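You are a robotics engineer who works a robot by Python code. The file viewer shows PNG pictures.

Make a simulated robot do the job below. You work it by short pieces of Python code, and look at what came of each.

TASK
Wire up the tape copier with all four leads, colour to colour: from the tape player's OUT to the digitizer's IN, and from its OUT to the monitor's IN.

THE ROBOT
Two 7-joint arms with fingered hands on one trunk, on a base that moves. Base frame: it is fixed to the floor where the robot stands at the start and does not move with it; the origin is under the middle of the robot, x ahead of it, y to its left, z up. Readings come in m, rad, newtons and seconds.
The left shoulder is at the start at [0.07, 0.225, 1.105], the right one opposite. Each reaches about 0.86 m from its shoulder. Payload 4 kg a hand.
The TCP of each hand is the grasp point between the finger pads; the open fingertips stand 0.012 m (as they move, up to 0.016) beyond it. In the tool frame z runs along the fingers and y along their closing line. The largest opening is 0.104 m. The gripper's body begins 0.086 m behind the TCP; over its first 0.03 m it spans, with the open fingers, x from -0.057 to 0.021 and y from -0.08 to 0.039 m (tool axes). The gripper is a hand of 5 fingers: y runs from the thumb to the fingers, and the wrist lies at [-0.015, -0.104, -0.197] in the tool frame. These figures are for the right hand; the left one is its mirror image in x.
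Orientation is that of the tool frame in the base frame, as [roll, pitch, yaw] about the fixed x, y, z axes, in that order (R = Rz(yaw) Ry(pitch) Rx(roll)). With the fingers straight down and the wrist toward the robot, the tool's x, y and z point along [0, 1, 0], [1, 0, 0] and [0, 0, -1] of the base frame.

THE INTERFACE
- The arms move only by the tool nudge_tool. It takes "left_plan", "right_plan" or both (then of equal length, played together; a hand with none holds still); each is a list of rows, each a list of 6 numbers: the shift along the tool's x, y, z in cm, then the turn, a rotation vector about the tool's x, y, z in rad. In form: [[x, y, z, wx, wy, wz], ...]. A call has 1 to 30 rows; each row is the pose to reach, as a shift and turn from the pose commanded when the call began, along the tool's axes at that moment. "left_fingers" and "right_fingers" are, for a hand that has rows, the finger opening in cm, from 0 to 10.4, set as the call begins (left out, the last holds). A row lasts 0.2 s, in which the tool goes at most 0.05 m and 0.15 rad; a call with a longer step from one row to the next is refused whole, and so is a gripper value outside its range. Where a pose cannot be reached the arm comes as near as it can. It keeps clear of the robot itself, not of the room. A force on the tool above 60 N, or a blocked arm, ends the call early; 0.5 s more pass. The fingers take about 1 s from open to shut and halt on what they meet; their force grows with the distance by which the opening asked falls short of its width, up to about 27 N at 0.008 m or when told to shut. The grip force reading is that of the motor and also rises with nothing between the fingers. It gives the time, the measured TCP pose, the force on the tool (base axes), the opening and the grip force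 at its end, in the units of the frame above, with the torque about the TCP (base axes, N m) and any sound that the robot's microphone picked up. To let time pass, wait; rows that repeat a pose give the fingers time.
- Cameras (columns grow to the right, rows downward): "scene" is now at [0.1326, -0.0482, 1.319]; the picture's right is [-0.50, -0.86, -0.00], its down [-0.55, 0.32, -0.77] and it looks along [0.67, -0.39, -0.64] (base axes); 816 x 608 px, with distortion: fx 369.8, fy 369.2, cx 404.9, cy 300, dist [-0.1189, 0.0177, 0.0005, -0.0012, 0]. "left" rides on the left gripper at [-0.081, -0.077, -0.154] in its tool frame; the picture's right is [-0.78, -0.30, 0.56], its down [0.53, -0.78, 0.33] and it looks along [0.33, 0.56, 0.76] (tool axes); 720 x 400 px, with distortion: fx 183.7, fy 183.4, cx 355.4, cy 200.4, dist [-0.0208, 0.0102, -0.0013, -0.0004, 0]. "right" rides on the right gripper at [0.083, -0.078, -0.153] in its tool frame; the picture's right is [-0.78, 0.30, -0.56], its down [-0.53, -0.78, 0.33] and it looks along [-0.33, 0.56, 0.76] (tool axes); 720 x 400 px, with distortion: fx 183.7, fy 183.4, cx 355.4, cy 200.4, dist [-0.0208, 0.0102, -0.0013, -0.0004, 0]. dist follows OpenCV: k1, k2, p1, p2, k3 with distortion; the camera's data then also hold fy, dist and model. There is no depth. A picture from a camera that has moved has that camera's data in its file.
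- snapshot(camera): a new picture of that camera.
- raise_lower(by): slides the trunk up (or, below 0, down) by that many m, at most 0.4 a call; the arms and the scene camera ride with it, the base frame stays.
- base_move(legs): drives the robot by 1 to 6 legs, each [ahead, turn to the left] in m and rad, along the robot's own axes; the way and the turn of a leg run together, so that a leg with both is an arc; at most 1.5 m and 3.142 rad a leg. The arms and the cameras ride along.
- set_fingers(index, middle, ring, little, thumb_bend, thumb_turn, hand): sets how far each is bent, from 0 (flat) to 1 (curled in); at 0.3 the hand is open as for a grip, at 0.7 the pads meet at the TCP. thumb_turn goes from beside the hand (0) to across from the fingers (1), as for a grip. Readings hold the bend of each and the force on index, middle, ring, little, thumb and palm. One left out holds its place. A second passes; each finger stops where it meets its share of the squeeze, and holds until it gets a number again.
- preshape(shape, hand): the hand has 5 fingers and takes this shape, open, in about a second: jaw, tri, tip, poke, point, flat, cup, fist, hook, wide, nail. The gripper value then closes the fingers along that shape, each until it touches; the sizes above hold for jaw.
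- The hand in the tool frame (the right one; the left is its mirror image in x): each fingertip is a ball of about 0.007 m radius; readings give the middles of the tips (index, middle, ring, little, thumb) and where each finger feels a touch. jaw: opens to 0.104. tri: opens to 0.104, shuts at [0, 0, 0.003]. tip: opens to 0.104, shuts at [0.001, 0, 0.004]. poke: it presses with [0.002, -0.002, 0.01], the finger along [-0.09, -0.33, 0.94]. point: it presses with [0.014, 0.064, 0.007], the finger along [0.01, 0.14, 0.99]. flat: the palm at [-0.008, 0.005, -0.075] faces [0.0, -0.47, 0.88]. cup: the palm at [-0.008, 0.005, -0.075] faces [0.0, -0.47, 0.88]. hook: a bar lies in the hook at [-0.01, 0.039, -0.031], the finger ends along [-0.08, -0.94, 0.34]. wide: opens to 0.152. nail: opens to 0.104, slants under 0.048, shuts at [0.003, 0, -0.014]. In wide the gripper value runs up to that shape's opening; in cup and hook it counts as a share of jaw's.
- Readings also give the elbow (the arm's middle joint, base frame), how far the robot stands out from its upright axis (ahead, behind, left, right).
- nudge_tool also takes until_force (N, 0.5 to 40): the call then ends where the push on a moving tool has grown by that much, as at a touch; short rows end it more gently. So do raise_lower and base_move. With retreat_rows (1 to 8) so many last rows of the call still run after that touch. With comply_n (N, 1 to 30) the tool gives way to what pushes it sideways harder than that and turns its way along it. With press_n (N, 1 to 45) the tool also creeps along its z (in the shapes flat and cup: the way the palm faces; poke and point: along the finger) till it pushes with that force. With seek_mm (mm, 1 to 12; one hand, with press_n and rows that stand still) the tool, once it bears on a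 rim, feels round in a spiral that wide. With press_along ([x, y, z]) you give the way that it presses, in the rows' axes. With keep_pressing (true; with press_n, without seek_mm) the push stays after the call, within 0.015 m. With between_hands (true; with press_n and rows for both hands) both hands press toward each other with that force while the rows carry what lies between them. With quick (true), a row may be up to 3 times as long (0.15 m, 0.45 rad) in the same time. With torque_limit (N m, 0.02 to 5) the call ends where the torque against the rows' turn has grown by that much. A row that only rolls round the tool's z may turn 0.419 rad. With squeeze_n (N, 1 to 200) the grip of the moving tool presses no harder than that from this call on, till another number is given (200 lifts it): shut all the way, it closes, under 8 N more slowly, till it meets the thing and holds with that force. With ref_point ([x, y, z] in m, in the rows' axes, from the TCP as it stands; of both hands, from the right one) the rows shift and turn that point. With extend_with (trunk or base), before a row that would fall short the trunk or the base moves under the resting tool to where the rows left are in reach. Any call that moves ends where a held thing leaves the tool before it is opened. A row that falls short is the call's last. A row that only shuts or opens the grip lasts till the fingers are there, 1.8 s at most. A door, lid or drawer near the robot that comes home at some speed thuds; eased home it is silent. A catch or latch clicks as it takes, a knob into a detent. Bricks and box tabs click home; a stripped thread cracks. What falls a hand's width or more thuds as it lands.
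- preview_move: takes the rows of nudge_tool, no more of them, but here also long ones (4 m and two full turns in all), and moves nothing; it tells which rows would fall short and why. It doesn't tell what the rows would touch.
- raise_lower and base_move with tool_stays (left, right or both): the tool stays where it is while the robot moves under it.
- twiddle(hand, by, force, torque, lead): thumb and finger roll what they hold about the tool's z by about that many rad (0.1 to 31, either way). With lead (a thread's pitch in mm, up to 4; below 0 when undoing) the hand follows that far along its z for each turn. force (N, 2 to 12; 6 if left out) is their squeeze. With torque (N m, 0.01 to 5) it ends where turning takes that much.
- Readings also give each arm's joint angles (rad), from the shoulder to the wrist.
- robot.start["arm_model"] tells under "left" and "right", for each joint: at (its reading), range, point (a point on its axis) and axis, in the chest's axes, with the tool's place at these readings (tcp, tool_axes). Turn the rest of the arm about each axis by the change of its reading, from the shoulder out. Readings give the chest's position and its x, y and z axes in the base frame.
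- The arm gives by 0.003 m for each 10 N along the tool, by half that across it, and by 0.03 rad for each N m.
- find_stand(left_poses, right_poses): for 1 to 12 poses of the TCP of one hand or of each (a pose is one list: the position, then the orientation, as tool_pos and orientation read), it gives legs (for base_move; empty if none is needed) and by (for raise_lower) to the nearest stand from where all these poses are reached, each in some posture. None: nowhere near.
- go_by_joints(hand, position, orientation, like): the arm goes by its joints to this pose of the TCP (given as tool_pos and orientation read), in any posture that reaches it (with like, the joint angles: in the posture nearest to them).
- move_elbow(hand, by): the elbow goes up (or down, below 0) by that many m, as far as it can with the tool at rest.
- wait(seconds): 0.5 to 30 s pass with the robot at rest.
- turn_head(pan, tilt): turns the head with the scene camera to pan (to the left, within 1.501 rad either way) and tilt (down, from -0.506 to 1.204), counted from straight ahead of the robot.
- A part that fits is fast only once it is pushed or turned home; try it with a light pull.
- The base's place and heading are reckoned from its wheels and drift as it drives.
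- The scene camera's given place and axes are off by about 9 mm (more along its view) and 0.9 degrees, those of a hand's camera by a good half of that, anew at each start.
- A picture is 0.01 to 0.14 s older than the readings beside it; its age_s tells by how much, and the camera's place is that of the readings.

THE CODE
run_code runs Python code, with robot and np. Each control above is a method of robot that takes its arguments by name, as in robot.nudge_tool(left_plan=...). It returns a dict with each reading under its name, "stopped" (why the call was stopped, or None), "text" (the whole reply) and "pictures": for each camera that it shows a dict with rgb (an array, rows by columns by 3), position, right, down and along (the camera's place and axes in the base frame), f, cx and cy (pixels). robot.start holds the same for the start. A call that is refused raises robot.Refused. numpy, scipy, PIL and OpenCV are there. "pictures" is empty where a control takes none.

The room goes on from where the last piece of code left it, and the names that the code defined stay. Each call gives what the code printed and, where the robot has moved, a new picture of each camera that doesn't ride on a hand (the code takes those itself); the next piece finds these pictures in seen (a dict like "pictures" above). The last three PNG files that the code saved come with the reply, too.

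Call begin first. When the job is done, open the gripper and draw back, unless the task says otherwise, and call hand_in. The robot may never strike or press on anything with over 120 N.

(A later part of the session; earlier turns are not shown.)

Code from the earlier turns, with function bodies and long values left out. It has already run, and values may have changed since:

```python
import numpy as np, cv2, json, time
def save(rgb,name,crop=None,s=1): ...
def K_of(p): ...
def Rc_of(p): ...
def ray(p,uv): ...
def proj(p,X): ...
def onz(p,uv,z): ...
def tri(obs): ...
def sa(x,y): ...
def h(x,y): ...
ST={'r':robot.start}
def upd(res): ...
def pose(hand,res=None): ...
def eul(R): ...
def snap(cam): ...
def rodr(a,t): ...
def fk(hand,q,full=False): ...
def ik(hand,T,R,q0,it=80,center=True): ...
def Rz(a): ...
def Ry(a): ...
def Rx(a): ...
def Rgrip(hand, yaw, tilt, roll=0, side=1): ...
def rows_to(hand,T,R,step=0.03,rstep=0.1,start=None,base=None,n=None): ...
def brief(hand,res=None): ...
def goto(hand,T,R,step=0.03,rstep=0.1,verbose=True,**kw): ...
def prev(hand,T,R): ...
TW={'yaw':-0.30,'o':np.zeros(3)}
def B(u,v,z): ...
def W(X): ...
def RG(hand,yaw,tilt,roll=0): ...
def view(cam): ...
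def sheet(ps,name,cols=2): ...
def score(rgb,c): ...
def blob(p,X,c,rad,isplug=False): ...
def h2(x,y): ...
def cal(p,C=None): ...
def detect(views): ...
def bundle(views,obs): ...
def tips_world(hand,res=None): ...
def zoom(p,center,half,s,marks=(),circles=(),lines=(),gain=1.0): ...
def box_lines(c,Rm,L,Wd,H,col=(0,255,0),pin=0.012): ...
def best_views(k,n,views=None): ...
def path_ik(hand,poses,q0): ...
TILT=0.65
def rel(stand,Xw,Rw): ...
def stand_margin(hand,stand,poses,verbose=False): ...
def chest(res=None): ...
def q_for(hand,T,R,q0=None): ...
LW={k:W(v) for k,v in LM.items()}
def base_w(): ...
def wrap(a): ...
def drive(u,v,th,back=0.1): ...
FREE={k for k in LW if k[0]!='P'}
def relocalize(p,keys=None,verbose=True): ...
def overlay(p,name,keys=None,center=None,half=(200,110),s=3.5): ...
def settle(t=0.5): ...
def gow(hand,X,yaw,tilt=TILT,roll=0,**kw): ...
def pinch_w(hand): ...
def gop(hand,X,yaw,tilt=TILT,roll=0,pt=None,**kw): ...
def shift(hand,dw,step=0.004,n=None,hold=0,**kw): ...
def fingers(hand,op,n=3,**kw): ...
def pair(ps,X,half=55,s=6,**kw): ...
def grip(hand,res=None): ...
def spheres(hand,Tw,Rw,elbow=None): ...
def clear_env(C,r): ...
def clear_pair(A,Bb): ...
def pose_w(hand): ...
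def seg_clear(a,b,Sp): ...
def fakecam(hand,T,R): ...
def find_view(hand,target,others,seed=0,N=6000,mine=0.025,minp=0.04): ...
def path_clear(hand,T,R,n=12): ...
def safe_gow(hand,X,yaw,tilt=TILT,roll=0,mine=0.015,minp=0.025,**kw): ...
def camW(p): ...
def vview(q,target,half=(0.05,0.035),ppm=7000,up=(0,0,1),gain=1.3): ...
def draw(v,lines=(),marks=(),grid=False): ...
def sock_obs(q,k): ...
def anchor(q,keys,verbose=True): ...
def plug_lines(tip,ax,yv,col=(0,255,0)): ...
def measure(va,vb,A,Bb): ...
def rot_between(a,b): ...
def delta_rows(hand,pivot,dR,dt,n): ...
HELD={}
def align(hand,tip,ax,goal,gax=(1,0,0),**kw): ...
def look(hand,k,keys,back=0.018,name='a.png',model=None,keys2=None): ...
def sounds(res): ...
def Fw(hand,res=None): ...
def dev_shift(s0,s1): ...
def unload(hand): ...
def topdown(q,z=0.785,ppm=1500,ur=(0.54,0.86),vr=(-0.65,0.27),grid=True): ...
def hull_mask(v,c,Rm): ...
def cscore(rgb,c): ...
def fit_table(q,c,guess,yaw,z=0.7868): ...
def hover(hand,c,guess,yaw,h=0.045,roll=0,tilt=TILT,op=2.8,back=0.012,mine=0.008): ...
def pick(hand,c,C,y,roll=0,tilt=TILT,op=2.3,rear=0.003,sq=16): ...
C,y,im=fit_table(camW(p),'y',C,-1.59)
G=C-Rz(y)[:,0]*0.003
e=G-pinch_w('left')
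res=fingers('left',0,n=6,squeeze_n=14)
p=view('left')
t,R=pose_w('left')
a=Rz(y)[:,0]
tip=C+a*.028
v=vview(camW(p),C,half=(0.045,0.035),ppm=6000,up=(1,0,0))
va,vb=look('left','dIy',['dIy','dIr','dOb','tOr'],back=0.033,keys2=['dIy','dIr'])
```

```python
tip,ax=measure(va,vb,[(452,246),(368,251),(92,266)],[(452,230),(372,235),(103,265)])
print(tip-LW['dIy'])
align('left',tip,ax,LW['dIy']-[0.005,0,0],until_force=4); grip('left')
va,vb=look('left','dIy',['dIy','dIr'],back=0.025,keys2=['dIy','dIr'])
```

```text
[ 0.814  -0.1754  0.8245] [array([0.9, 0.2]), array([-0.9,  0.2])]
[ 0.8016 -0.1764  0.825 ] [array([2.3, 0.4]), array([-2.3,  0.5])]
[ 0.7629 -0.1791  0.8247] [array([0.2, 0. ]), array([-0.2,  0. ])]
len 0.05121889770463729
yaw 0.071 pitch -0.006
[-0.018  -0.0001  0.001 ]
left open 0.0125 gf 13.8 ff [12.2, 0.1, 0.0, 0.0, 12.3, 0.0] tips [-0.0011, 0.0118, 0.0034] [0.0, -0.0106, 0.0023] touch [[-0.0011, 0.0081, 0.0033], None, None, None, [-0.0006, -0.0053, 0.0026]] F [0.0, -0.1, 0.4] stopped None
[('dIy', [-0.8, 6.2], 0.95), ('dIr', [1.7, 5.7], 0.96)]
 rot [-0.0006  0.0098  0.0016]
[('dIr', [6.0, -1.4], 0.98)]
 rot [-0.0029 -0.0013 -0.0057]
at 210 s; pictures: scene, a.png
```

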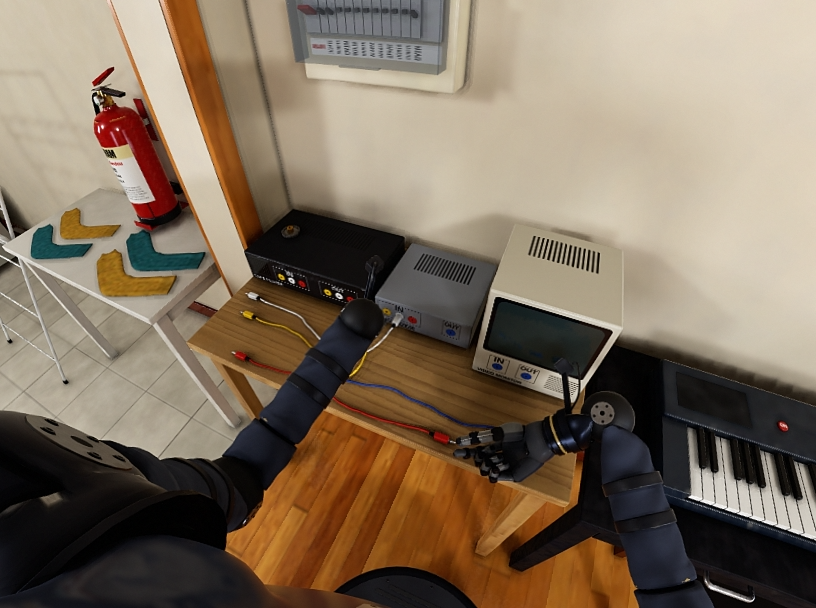

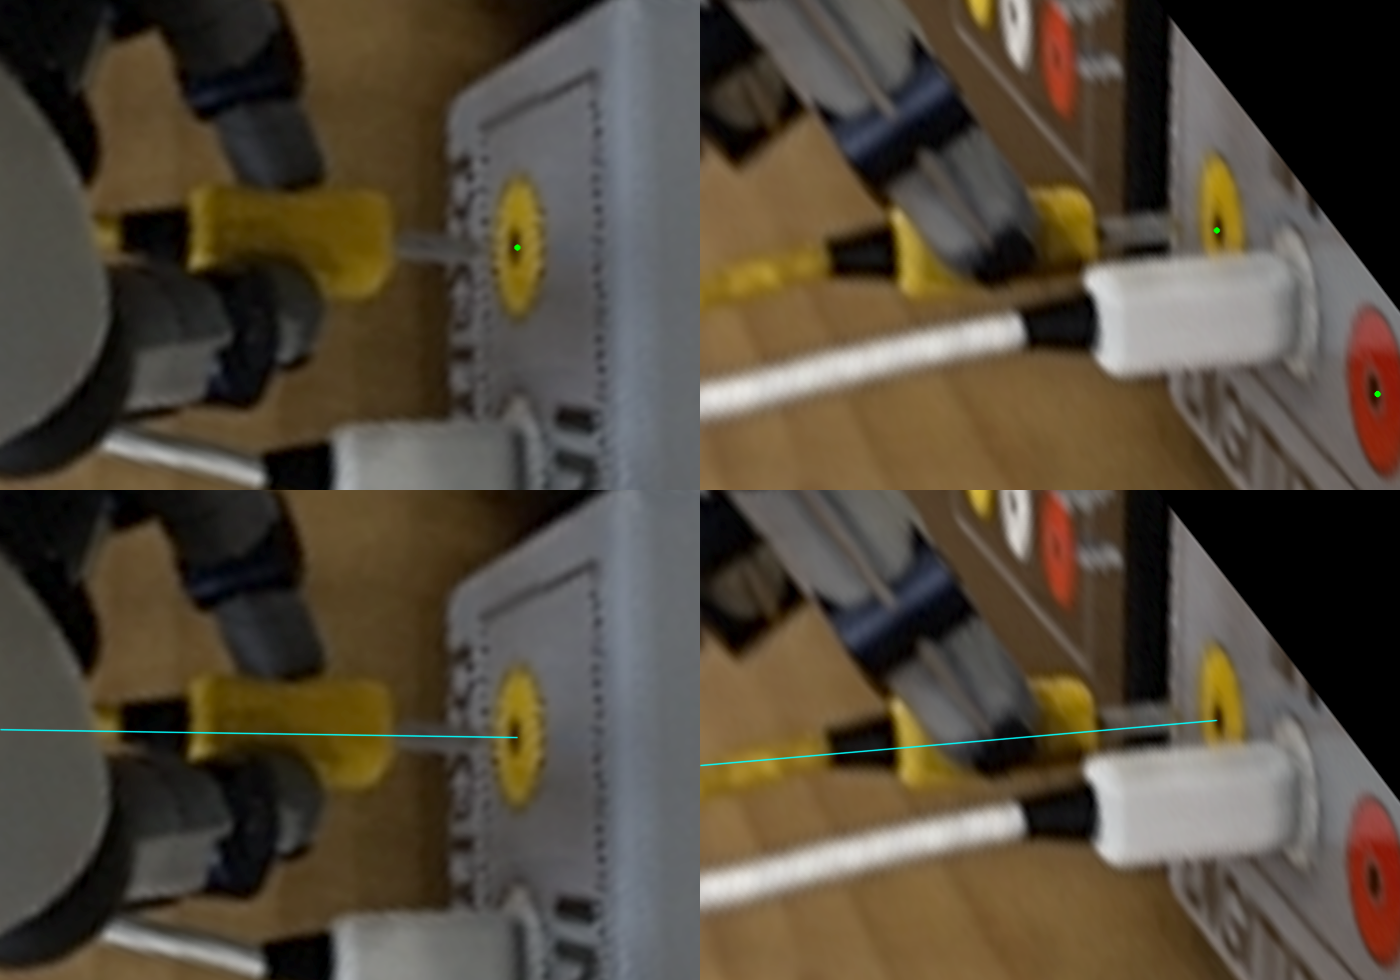

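```python
def enter(hand,gap=0.003):
    p0=pinch_w(hand); ST['p0']=p0; ST['gap']=gap
    res=shift(hand,(gap+0.010,0,0),step=0.001,until_force=4); settle()
    d=(pinch_w(hand)-p0)*1000; print('entered mm %.1f'%(d[0]-gap*1000),d.round(1),Fw(hand),res['stopped'] is not None,sounds(res)); return d[0]-gap*1000
def home(hand,sq=22):
    fingers(hand,0,n=3,squeeze_n=sq); grip(hand); snapd=False
    for i in range(10):
        res=shift(hand,(0.003 if i<2 else 0.002,0,0),step=0.001,hold=2,until_force=8); F=Fw(hand); d=(pinch_w(hand)-ST['p0'])*1000
        print(sounds(res),'depth %.1f'%(d[0]-ST['gap']*1000),F,res['stopped'])
        snapd|=any('snap' in x for x in sounds(res))
        if F[0]<-16 or (snapd and F[0]<-10) or d[0]-ST['gap']*1000>19: break
    grip(hand); return snapd
tip,ax=measure(va,vb,[(478,248),(394,243),(122,232)],[(478,221),(398,228),(132,256)])
print(tip-LW['dIy'])
align('left',tip,ax,LW['dIy']-[0.003,0,0],until_force=4)
if enter('left')>4: print(home('left'))
va,vb=look('left','dIy',['dIr'],back=0.025)
```

```text
[ 0.8257 -0.1758  0.8255] [array([1.9, 0.4]), array([-1.8,  0.5])]
[ 0.8136 -0.1753  0.8253] [array([3.7, 0.7]), array([-3.7,  0.8])]
[ 0.7752 -0.1743  0.8242] [array([2.9, 0.5]), array([-2.9,  0.1])]
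len 0.05049671244251423
yaw -0.031 pitch 0.025
[-0.0062 -0.0004  0.002 ]
entered mm 3.7 [ 6.7 -0.6  1.8] [-0.2  0.2  0.2] True []
[('dIr', [1.6, 5.6], 0.93)]
 rot [-0.0007  0.0066 -0.0019]
[('dIr', [5.9, -1.4], 0.97)]
 rot [-0.0028 -0.0014 -0.0056]
at 215 s; pictures: scene, a.png
```

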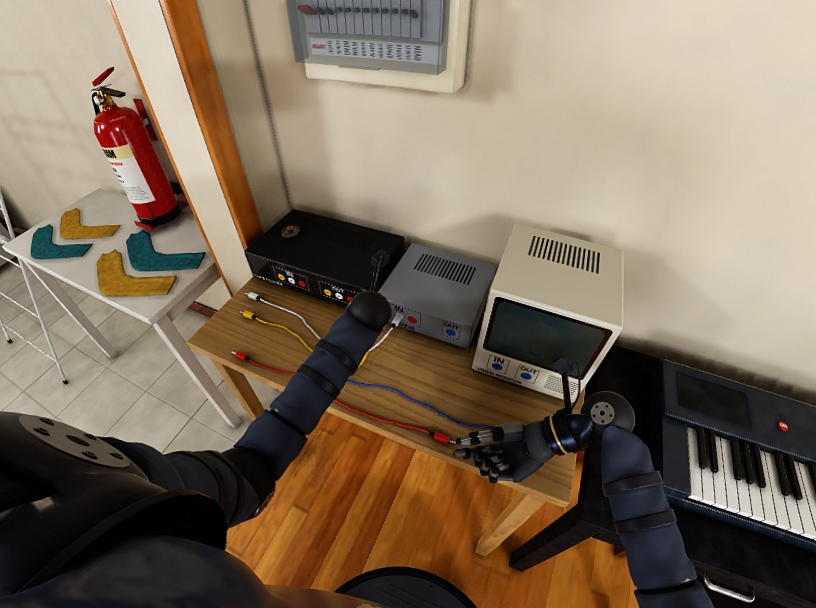

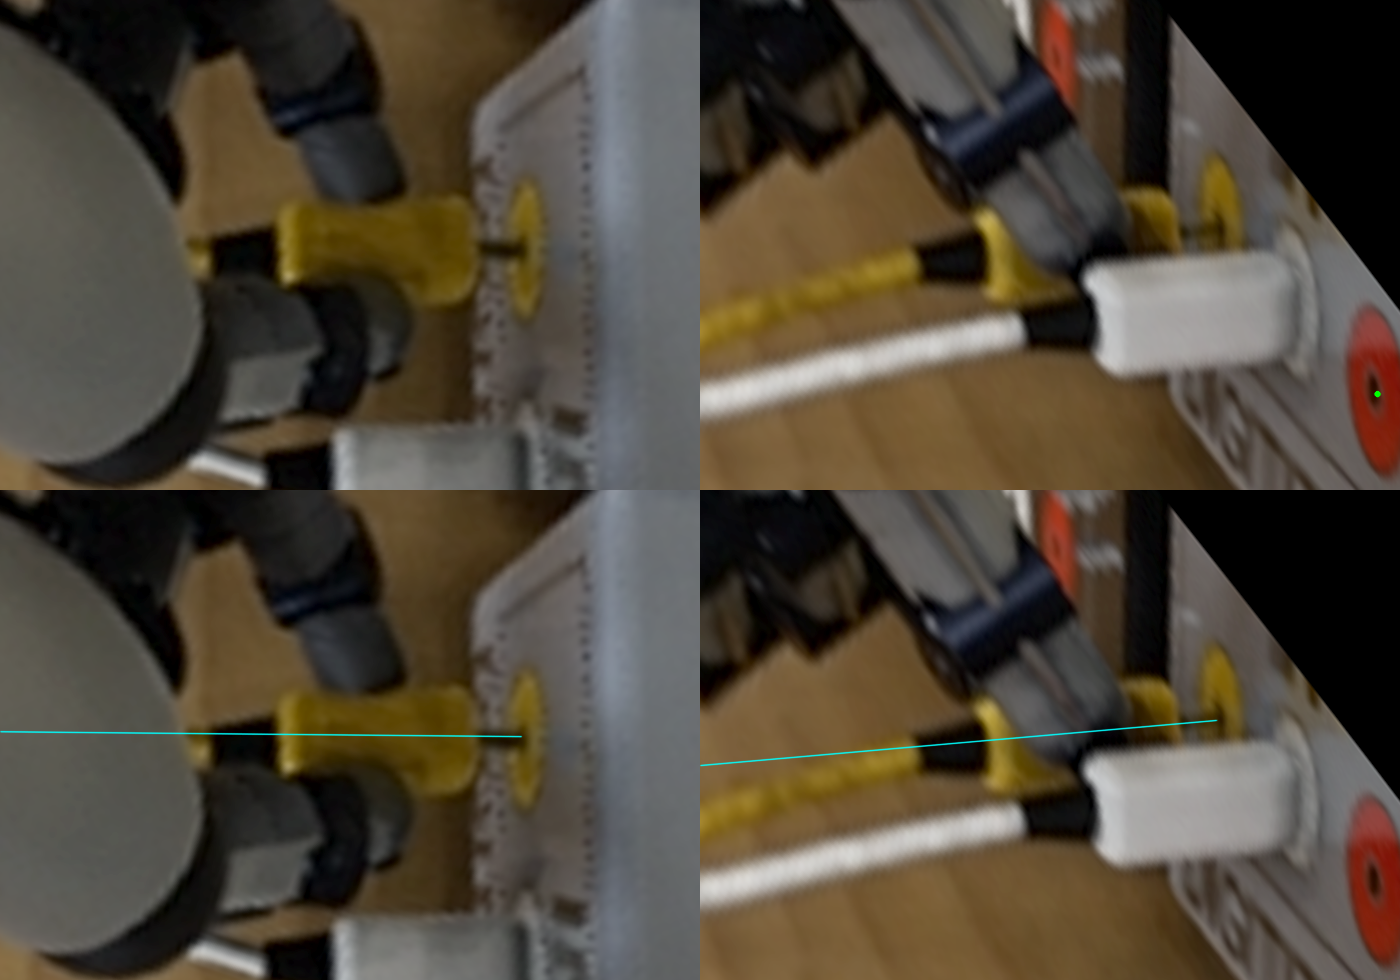

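```python
ST['gap']=0.0
print(home('left'))
va,vb=look('left','dIy',['dIr'],back=0.025)
```

```text
left open 0.0104 gf 22.3 ff [19.4, 0.0, 0.0, 0.0, 19.3, 0.0] tips [-0.0011, 0.0118, 0.0034] [-0.0007, -0.0102, 0.0019] touch [[-0.0008, 0.0081, 0.0033], None, None, None, [-0.0007, -0.0052, 0.0016]] F [-0.5, -0.4, 0.0] stopped None
[] depth 8.5 [-3.2  1.   0.4] None
[] depth 10.6 [-6.4  0.5  1. ] None
[] depth 10.9 [-8.8  0.7  1.1] None
[] depth 10.8 [-10.9   0.3   2. ] None
['heard: snap'] depth 13.8 [-8.4  0.2  2.2] None
[] depth 14.1 [-10.4   0.1   2.4] None
left open 0.0101 gf 21.9 ff [19.7, 0.1, 0.0, 0.0, 20.5, 0.1] tips [-0.0011, 0.0118, 0.0034] [-0.0016, -0.0103, 0.0014] touch [[-0.001, 0.0085, 0.0031], None, None, None, [-0.0016, -0.0046, 0.002]] F [-10.0, 2.2, 3.3] stopped None
True
[('dIr', [0.6, 4.2], 0.91)]
 rot [ 0.0024  0.0041 -0.0005]
[('dIr', [-1.9, 1.0], 0.97)]
 rot [-0.0005  0.001   0.0018]
at 222 s; pictures: scene, a.png
```

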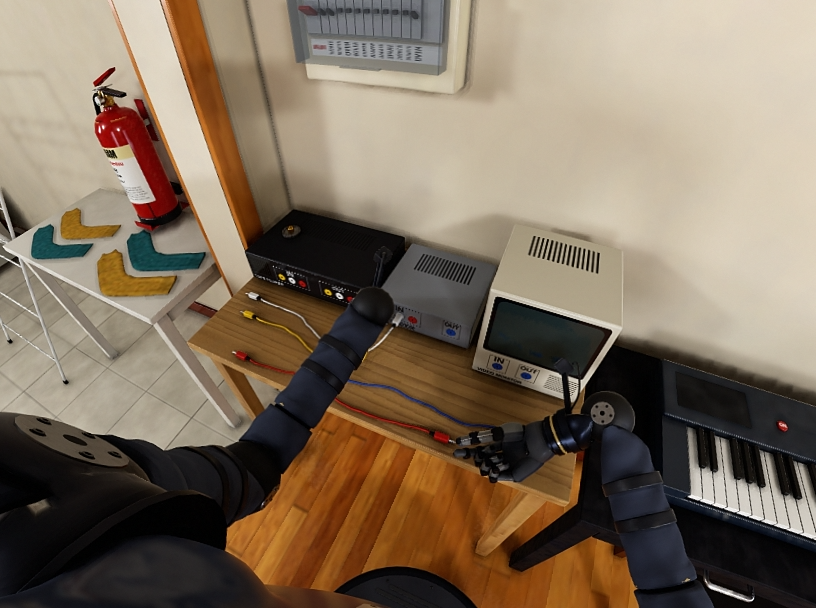

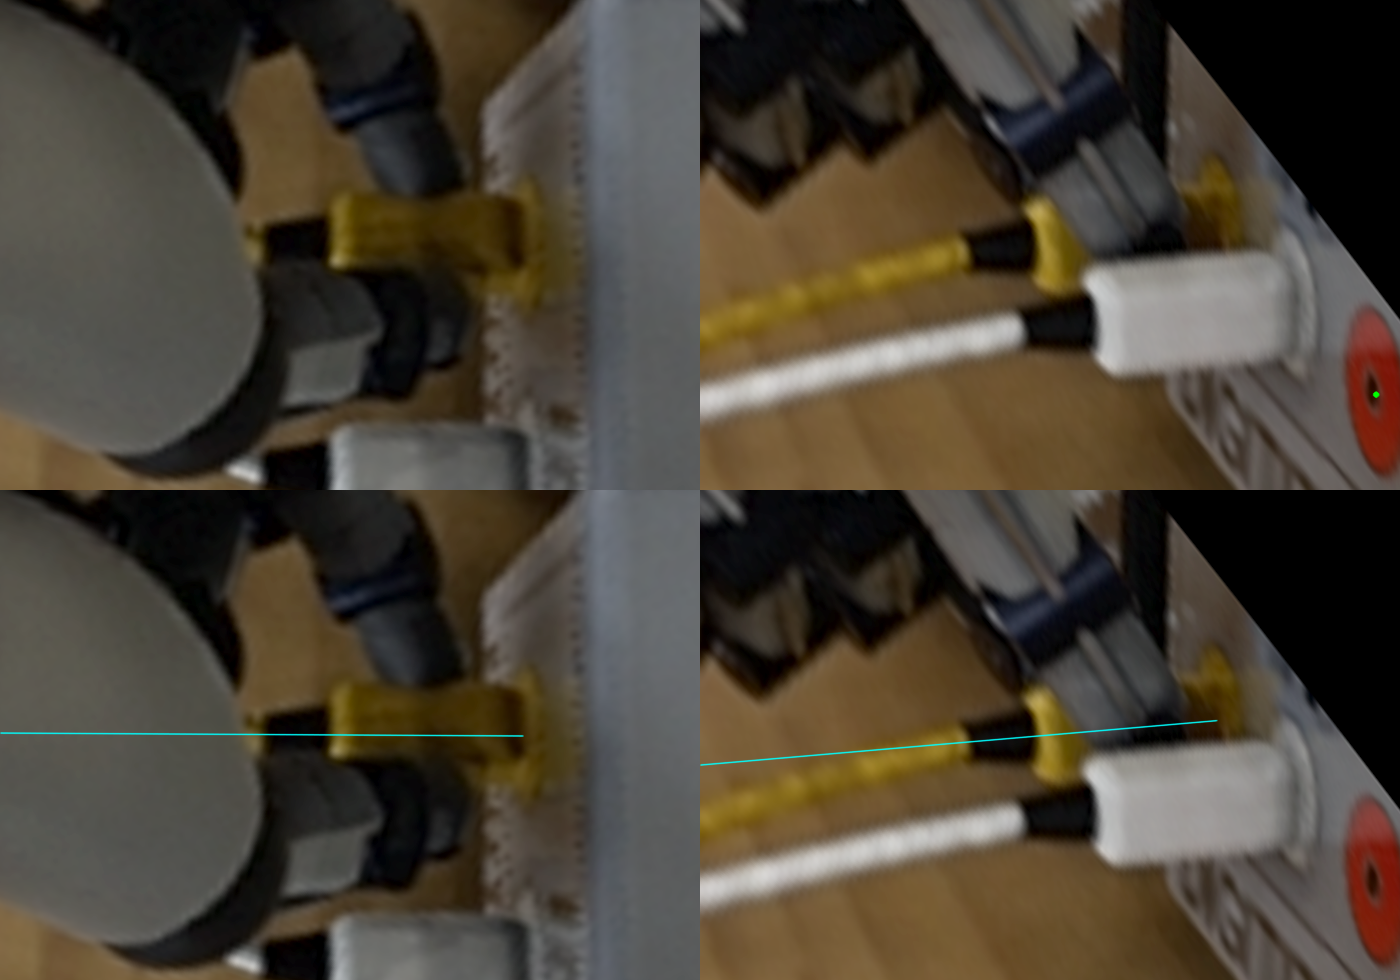

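```python
def release(hand,op=1.9,roll=0):
    unload(hand); fingers(hand,op,n=4); grip(hand)
    d=Rx(roll)@np.array([-0.008,0,0.03])
    res=shift(hand,d,step=0.004,until_force=4); print(res['stopped'],sounds(res))
    res=shift(hand,(-0.03,0,0.04),step=0.01,until_force=5); print(res['stopped'],sounds(res)); settle()
release('left',roll=-0.3); FREE.discard('dIy')
va,vb=look('left','dIy',['dIr'],back=0.025,name='b.png')
safe_gow('left',(0.70,-0.02,0.98),-1.2,step=0.02); settle()
s=view('scene'); p=view('left')
save(np.vstack([topdown(camW(s)),topdown(camW(p))]),'a.png')
```

```text
unload [-10.6   0.3   3.1]
unload [-6.8  1.3  1.7]
unload [-2.3  1.   1.1]
unload [1.3 1.1 0.5]
left open 0.019 gf 0.0 ff [0.0, 0.1, 0.1, 0.1, 0.2, 0.0] tips [0.0001, 0.0161, 0.0033] [-0.0004, -0.0171, 0.0034] touch None F [0.0, 0.3, -0.2] stopped None
None []
None []
[('dIr', [0.1, 2.8], 0.95)]
 rot [ 0.0017  0.003  -0.0001]
[('dIr', [0.2, 0.6], 0.98)]
 rot [-0.0016  0.0006 -0.0002]
clear (np.float64(0.05), np.float64(0.221))
left err mm [-1.4 -1.3 -0.3] rad [0.002 0.003 0.001] F [-0.4, 1.2, -0.8] stopped None
at 236 s; pictures: scene, b.png, a.png
```

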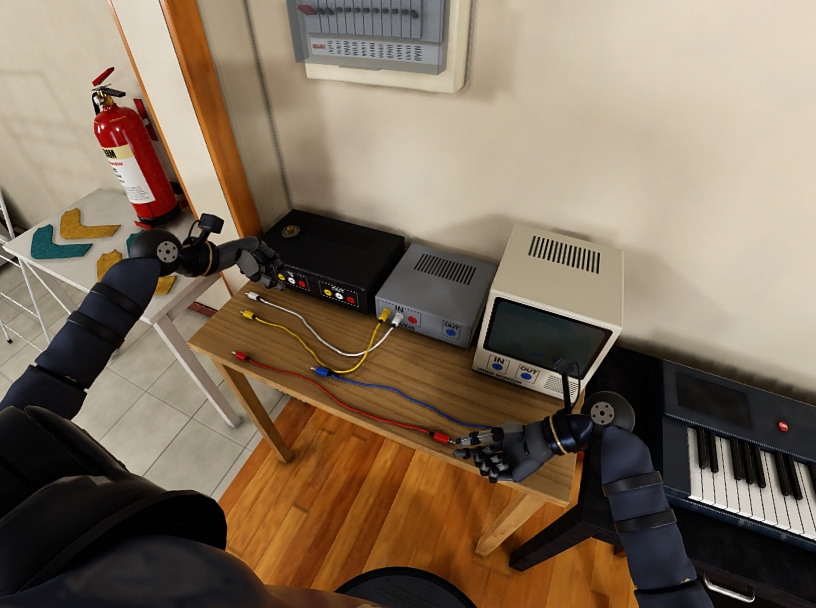

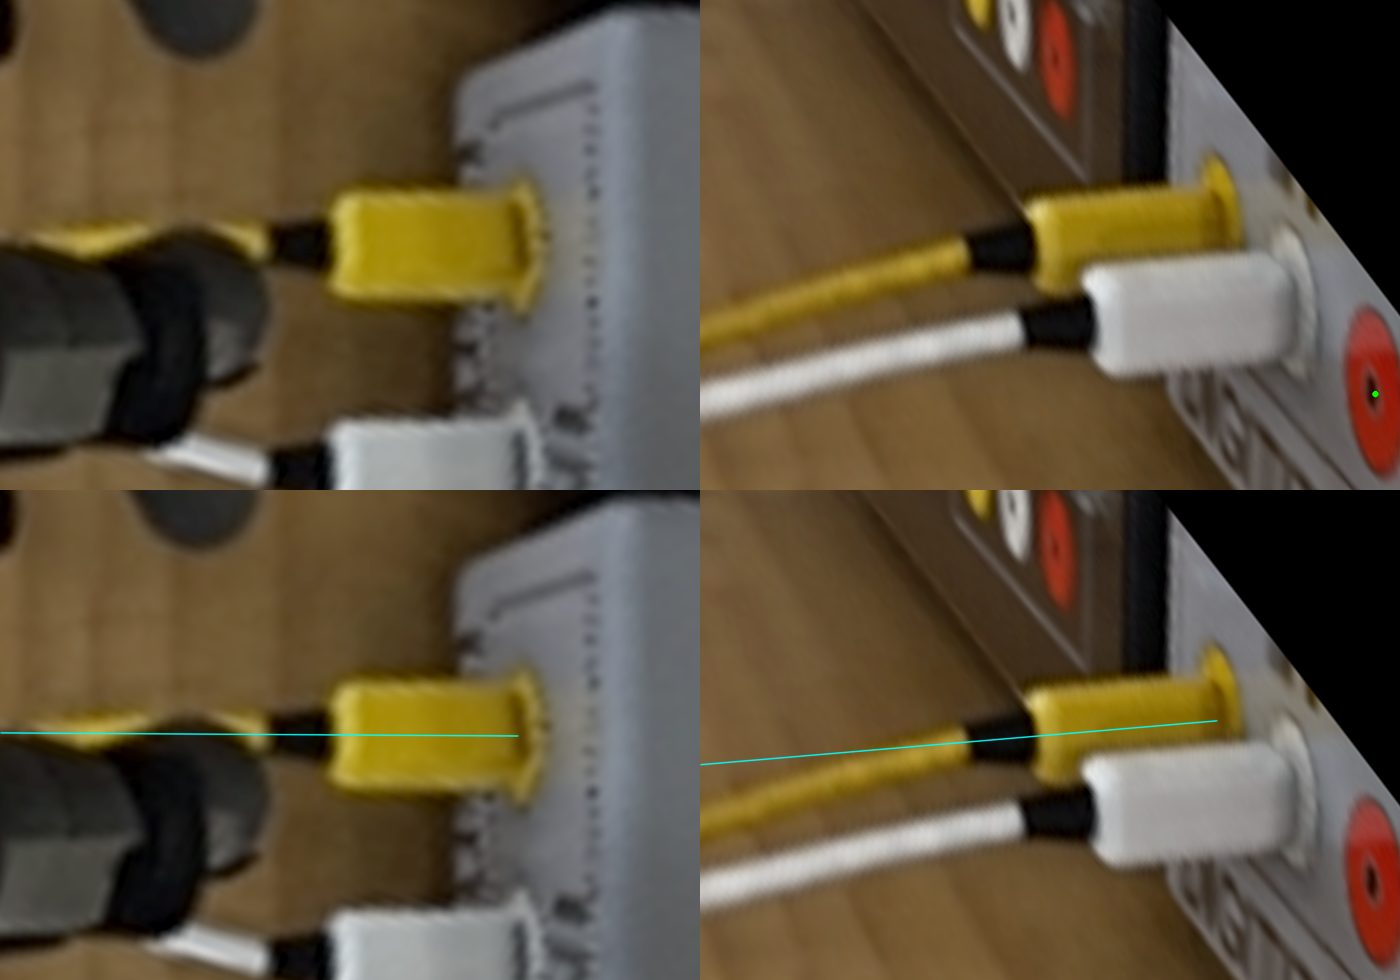

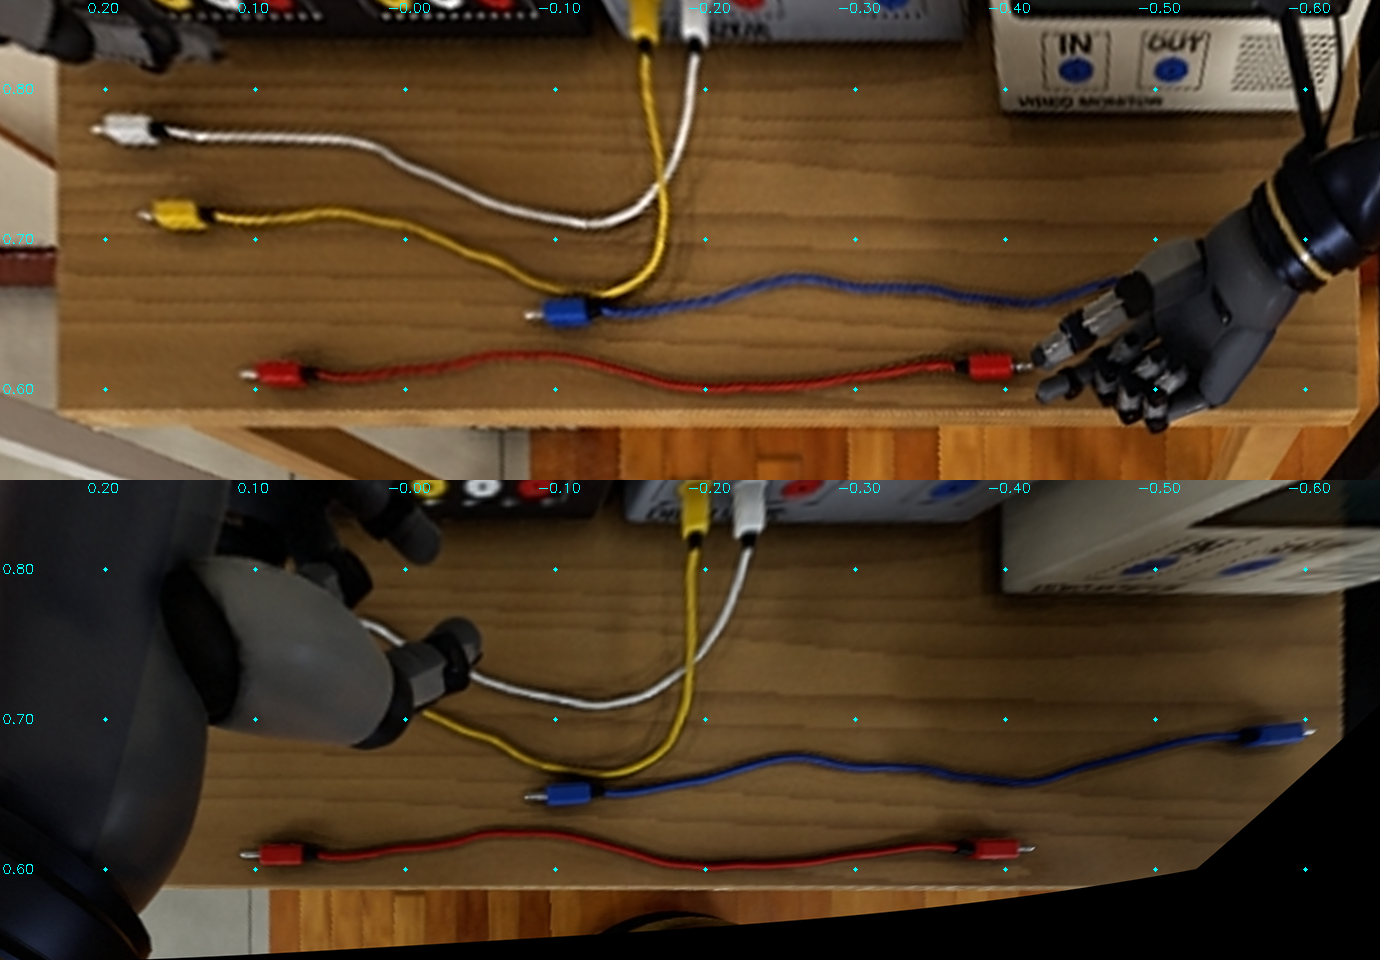

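```python
def rest(hand,x=0.46,z=-0.27):
    sg=1 if hand=='left' else -1; c,Rc=chest()
    T=c+Rc@np.array([x,sg*0.25,z]); R=Rc@Rgrip(hand,-sg*1.0,TILT)
    cl=path_clear(hand,W(T),Rz(-TW['yaw'])@R); print('clear',cl); assert cl[0]>0.01 and cl[1]>0.02
    goto(hand,T,R,step=0.025); brief(hand)
rest('right'); rest('left')
upd(robot.turn_head(pan=1.45,tilt=0.6)); settle(); s=view('scene')
save(s['rgb'],'a.png',s=1.5)
print(ST['r']['stands out'])
```

```text
clear (np.float64(0.025), np.float64(0.402))
right err mm [ 1.8  2.  -1.4] rad [ 0.004 -0.003 -0.006] F [0.4, 0.7, -0.3] stopped None
right pos [0.4695, -0.8744, 0.9893] F [0.4, 0.7, -0.3] open 0.0307 ff [0.1, 0.1, 0.0, 0.0, 0.0, 0.0] q [-0.134, 0.941, -0.099, 2.393, 0.445, -1.133, 1.55] elb [0.0282, -1.0108, 1.0608] stopped None
clear (np.float64(0.14), np.float64(0.391))
left err mm [ 1.5 -0.5 -2.2] rad [-0.001  0.001  0.004] F [-0.9, 0.3, 0.8] stopped None
left pos [0.5912, -0.3872, 0.9902] F [-0.9, 0.3, 0.8] open 0.0201 ff [0.1, 0.0, 0.1, 0.0, 0.0, 0.1] q [-0.148, 0.677, 0.033, 2.396, 0.452, -1.253, 1.285] elb [0.2429, -0.1113, 1.0016] stopped None
[0.496, 0.27, 0.51, 0.571]
at 245 s; pictures: scene, a.png
```

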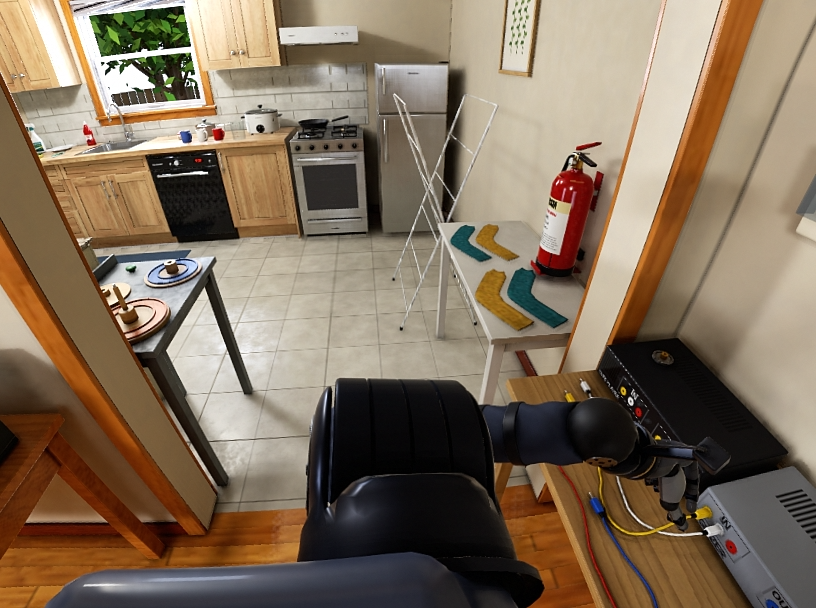

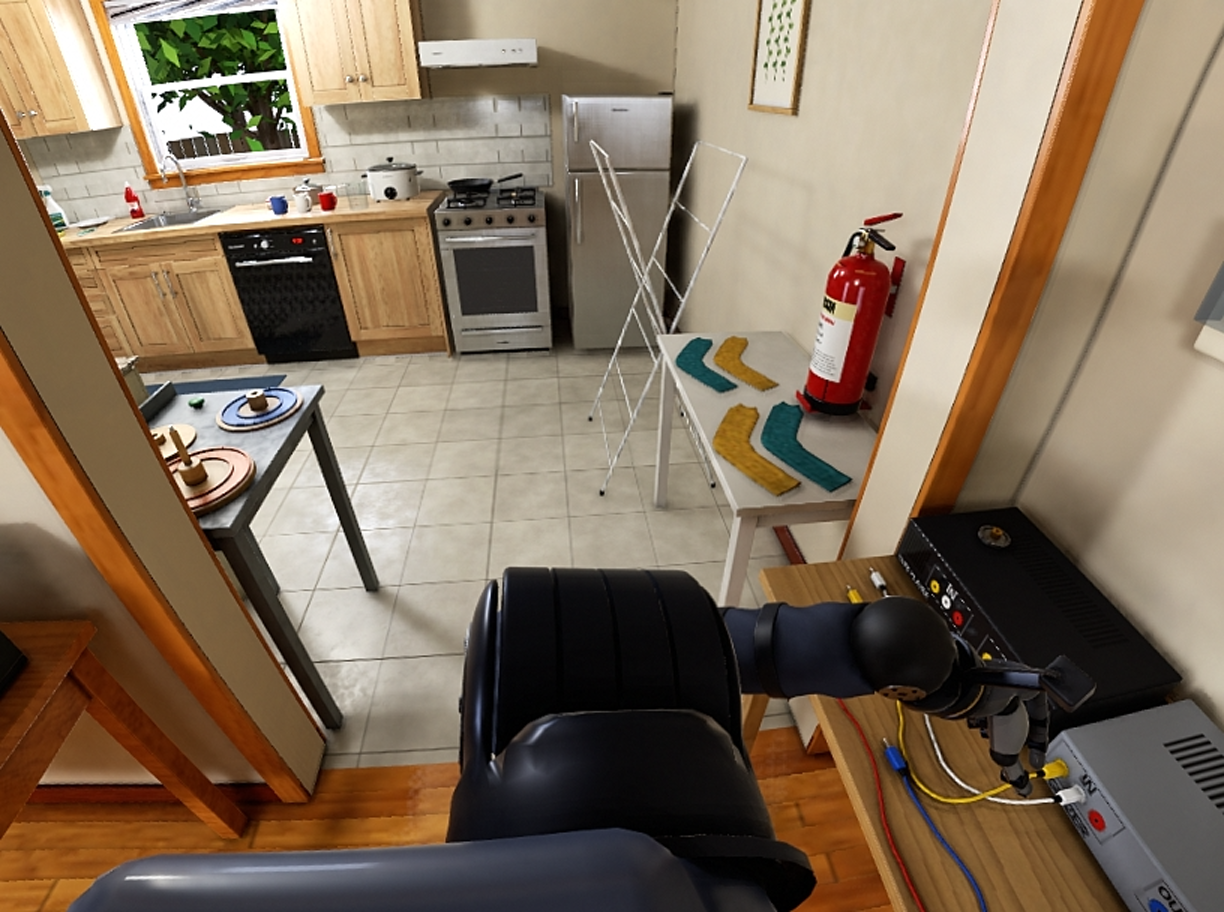

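```python
q=camW(s)
for nm,uv,z in [('jamb near',(206,535),0),('jamb far',(217,495),0),('wood table leg',(160,555),0),('wood table corner',(63,416),0.74),('grey leg',(226,483),0),('grey leg2',(249,392),0),('grey corner',(157,355),0.74),('white corner',(491,340),0.74)]:
    print(nm,onz(q,uv,z))
```

```text
jamb near [-0.4336  0.2498  0.    ]
jamb far [-0.4326  0.4136  0.    ]
wood table leg [-0.5916  0.1784  0.    ]
wood table corner [-0.5659  0.2383  0.74  ]
grey leg [-0.4076  0.4665  0.    ]
grey leg2 [-0.4189  0.9794  0.    ]
grey corner [-0.3977  0.462   0.74  ]
white corner [0.6092 0.4322 0.74  ]
at 245 s; pictures: none, as the robot has not moved
```

```python
upd(robot.turn_head(pan=0,tilt=0.85))
drive(0.2,-0.07,0,back=0.08); settle()
s=view('scene'); overlay(s,'a.png',keys=sorted(FREE)+['PLw','PLr','PRr','PRb'])
```

```text
[[-0.078, 0.0], [0.0, 1.561], [0.407, 0.0], [0.0, -1.571], [0.08, 0.0]] None [ 0.222 -0.067 -0.044]
at 259 s; pictures: scene, a.png
```

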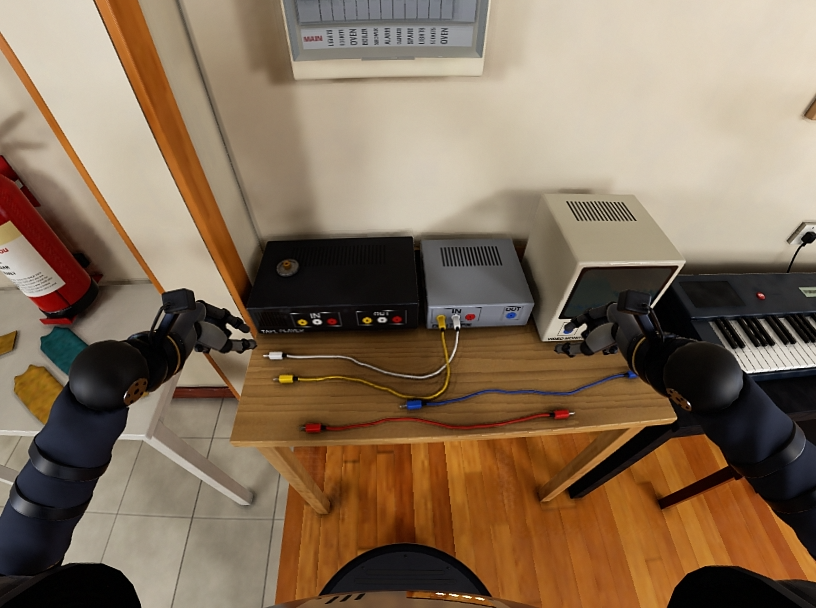

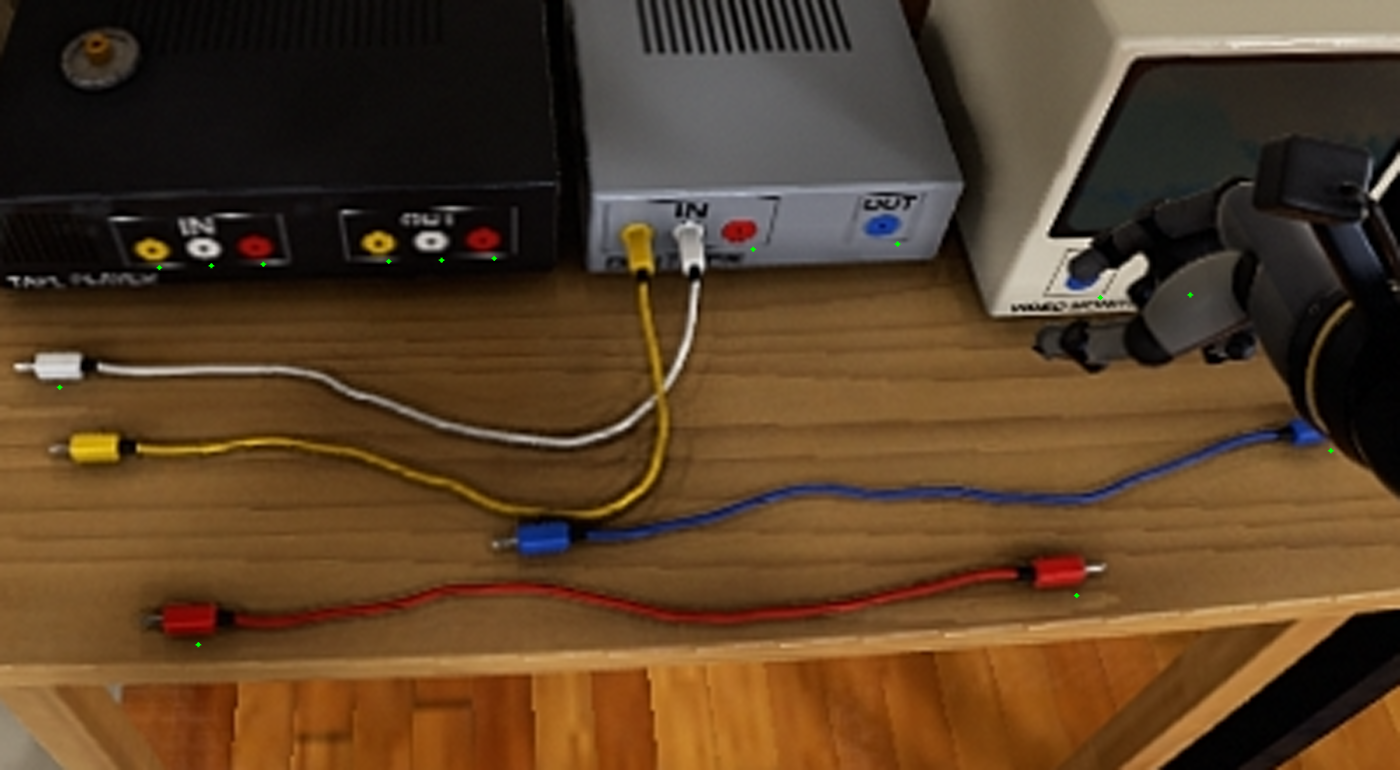

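```python
relocalize(s,keys=['tIy','tIw','tIr','tOy','tOw','tOr','dIr','dOb','PLw','PLr','PRr','PLb'])
print(base_w())
C,y=hover('left','y',(0.715,0.148),-1.57,back=0.0)
brief('left')
```

```text
12 shift [15.6  2.3  0. ] yaw -0.2542 res 0.17 0.99
12 shift [ 0. -0.  0.] yaw -0.2541 res 0.18 0.98
12 shift [-0. -0.  0.] yaw -0.2541 res 0.18 0.98
(np.float64(0.20901974223730307), np.float64(-0.07152645043755075), np.float64(-0.045406919711570404))
clear (np.float64(0.041), np.float64(0.388))
left err mm [-0.9 -1.3 -1.3] rad [ 0.    -0.002  0.001] F [0.4, 0.3, -0.6] stopped None
plug [0.7146 0.1489 0.7868] yaw -1.555 fill 0.72
left pos [0.7432, -0.0288, 0.8362] F [0.3, 0.4, 0.4] open 0.0285 ff [0.0, 0.1, 0.0, 0.1, 0.1, 0.0] q [-0.065, 0.857, -0.284, 1.791, 1.166, -0.62, 0.415] elb [0.4229, 0.2983, 1.0354] stopped None
at 263 s; pictures: scene, a.png
```

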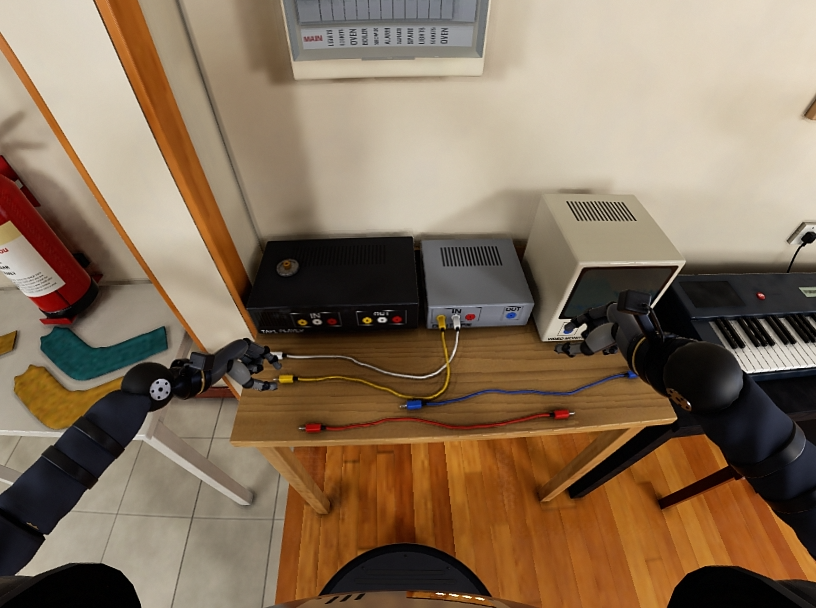

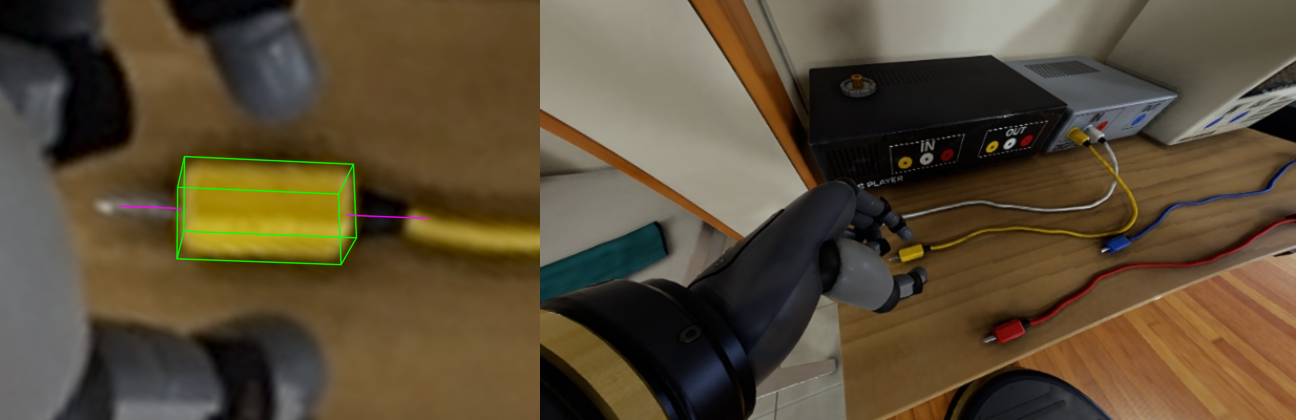

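```python
def setdown(hand,op=2.6):
    res=shift(hand,(0,0,-0.008),step=0.001,until_force=2); print('down',pinch_w(hand),res['stopped'] is not None)
    fingers(hand,op,n=4); shift(hand,(0,0,0.04),step=0.008); settle()
if pick('left','y',C,-1.58,rear=0,op=2.6,sq=10):
    shift('left',(0,0,0.003),step=0.002)
    res=shift('left',(-0.004,0.05,0),step=0.004,until_force=3); print(res['stopped'],sounds(res)); grip('left')
    setdown('left')
s=view('scene'); save(topdown(camW(s)),'b.png')
```

```text
pre err [-0.4 -0.7  0. ]
touch at [0.7152 0.1476 0.7908] [None, None, None, None, [0.0051, -0.0227, 0.0113]] [0.0, 0.1, 0.0, 0.1, 1.1, 0.0] [-0.3  0.1  1. ]
left open 0.0108 gf 4.6 ff [3.5, 0.0, 0.0, 0.1, 3.8, 0.0] tips [-0.0008, 0.0096, 0.0043] [-0.0013, -0.0139, 0.0033] touch [[-0.0005, 0.0045, 0.0045], None, None, None, [0.0, -0.008, 0.0031]] F [0.4, 0.3, -0.4] stopped None
None []
left open 0.0114 gf 4.1 ff [3.9, 0.0, 0.0, 0.0, 3.9, 0.0] tips [-0.0008, 0.0096, 0.0043] [-0.0013, -0.0139, 0.0033] touch [[-0.0002, 0.0062, 0.004], None, None, None, [-0.0011, -0.0072, 0.003]] F [0.3, -0.3, 0.3] stopped None
down [0.7114 0.1984 0.7888] True
at 283 s; pictures: scene, a.png, b.png
```

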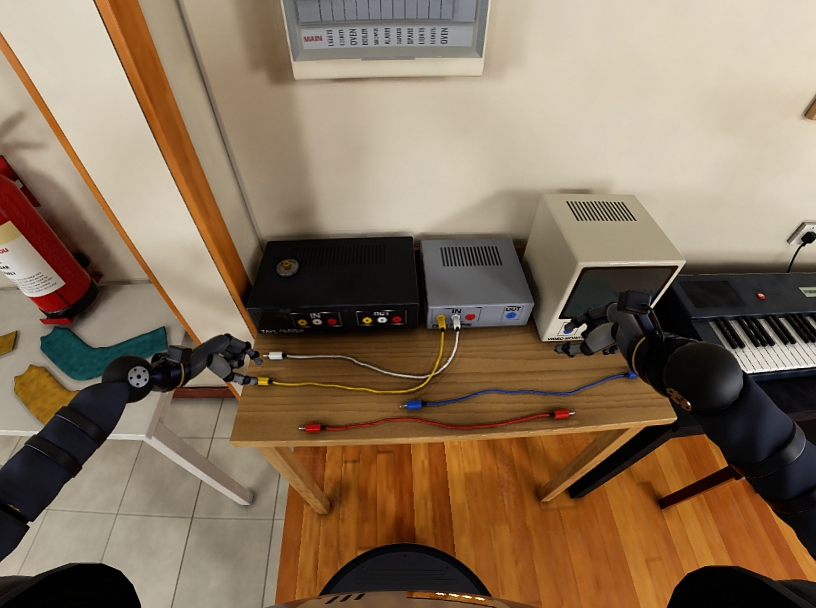

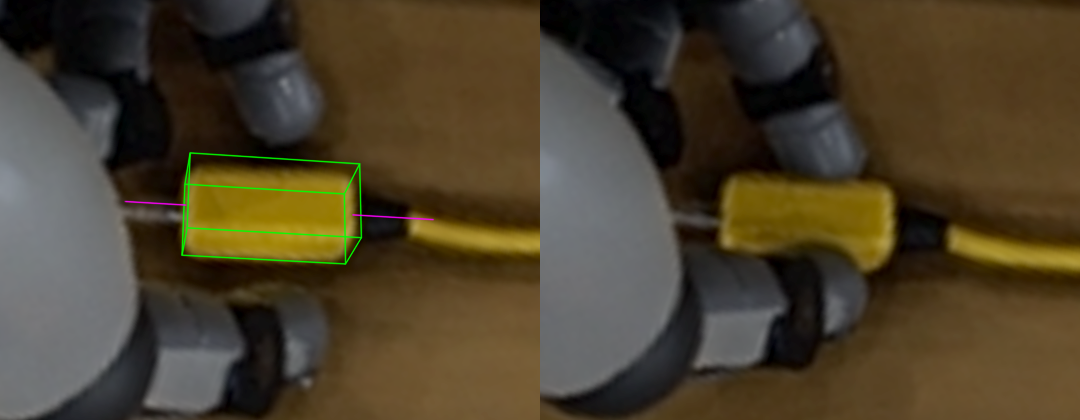

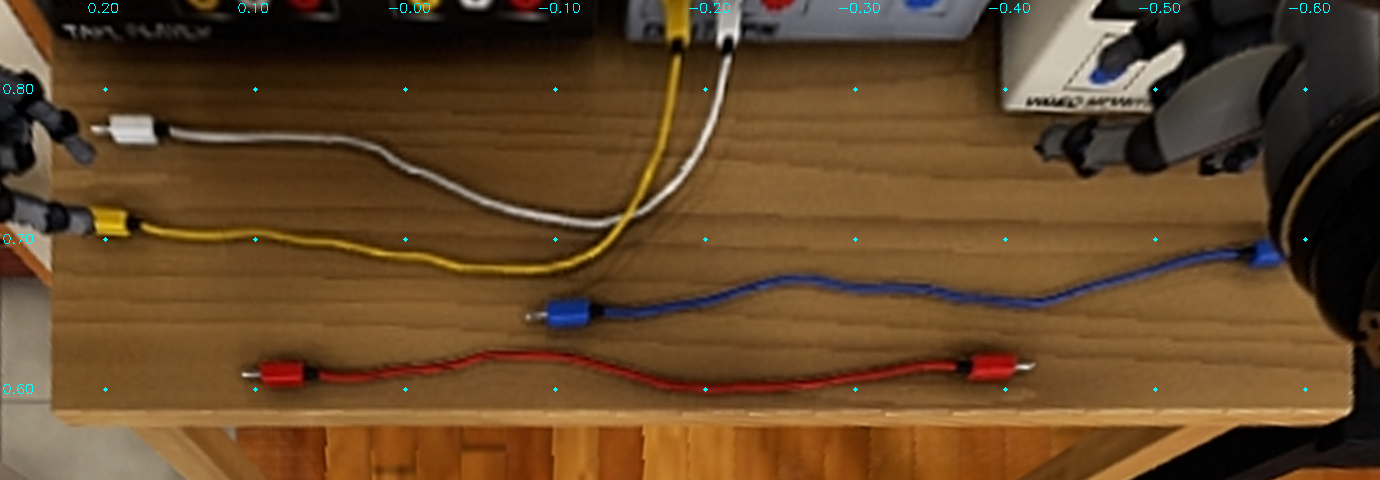

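```python
shift('left',(0,0,0.02),step=0.01)
C,y=hover('left','r',(0.610,0.081),-1.57,back=0.0)
if np.linalg.norm(C[:2]-[0.610,0.081])<0.004 and pick('left','r',C,-1.57,rear=0,op=2.6,sq=12):
    shift('left',(0,0,0.003),step=0.002)
    res=shift('left',(0.004,0.115,0),step=0.005,until_force=3); print(res['stopped'],sounds(res)); grip('left')
    setdown('left')
s=view('scene'); save(topdown(camW(s)),'b.png')
```

```text
clear (np.float64(0.042), np.float64(0.399))
left err mm [0.1 1.  2.9] rad [ 0.    -0.004  0.006] F [0.3, -0.5, -0.2] stopped None
plug [0.6088 0.0811 0.7868] yaw -1.586 fill 0.99
pre err [ 1.6  0.9 -0.3]
touch at [0.6089 0.0834 0.7894] None [0.0, 0.0, 0.0, 0.0, 0.1, 0.0] [-0.3  0.4  0.1]
left open 0.0132 gf 5.6 ff [4.1, 0.1, 0.1, 0.1, 4.2, 0.1] tips [-0.0009, 0.0128, 0.0033] [0.0007, -0.0106, 0.0026] touch [[-0.0008, 0.0078, 0.0034], None, None, None, [-0.0013, -0.0049, 0.0036]] F [0.5, -0.3, -0.1] stopped None
None []
left open 0.0116 gf 5.9 ff [4.1, 0.0, 0.0, 0.0, 4.1, 0.0] tips [-0.0009, 0.0128, 0.0033] [-0.0006, -0.011, 0.0034] touch [[-0.0005, 0.0081, 0.0034], None, None, None, [-0.0008, -0.0051, 0.0021]] F [-0.7, -0.4, -0.2] stopped None
down [0.6144 0.1975 0.7892] True
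at 309 s; pictures: scene, a.png, b.png
```

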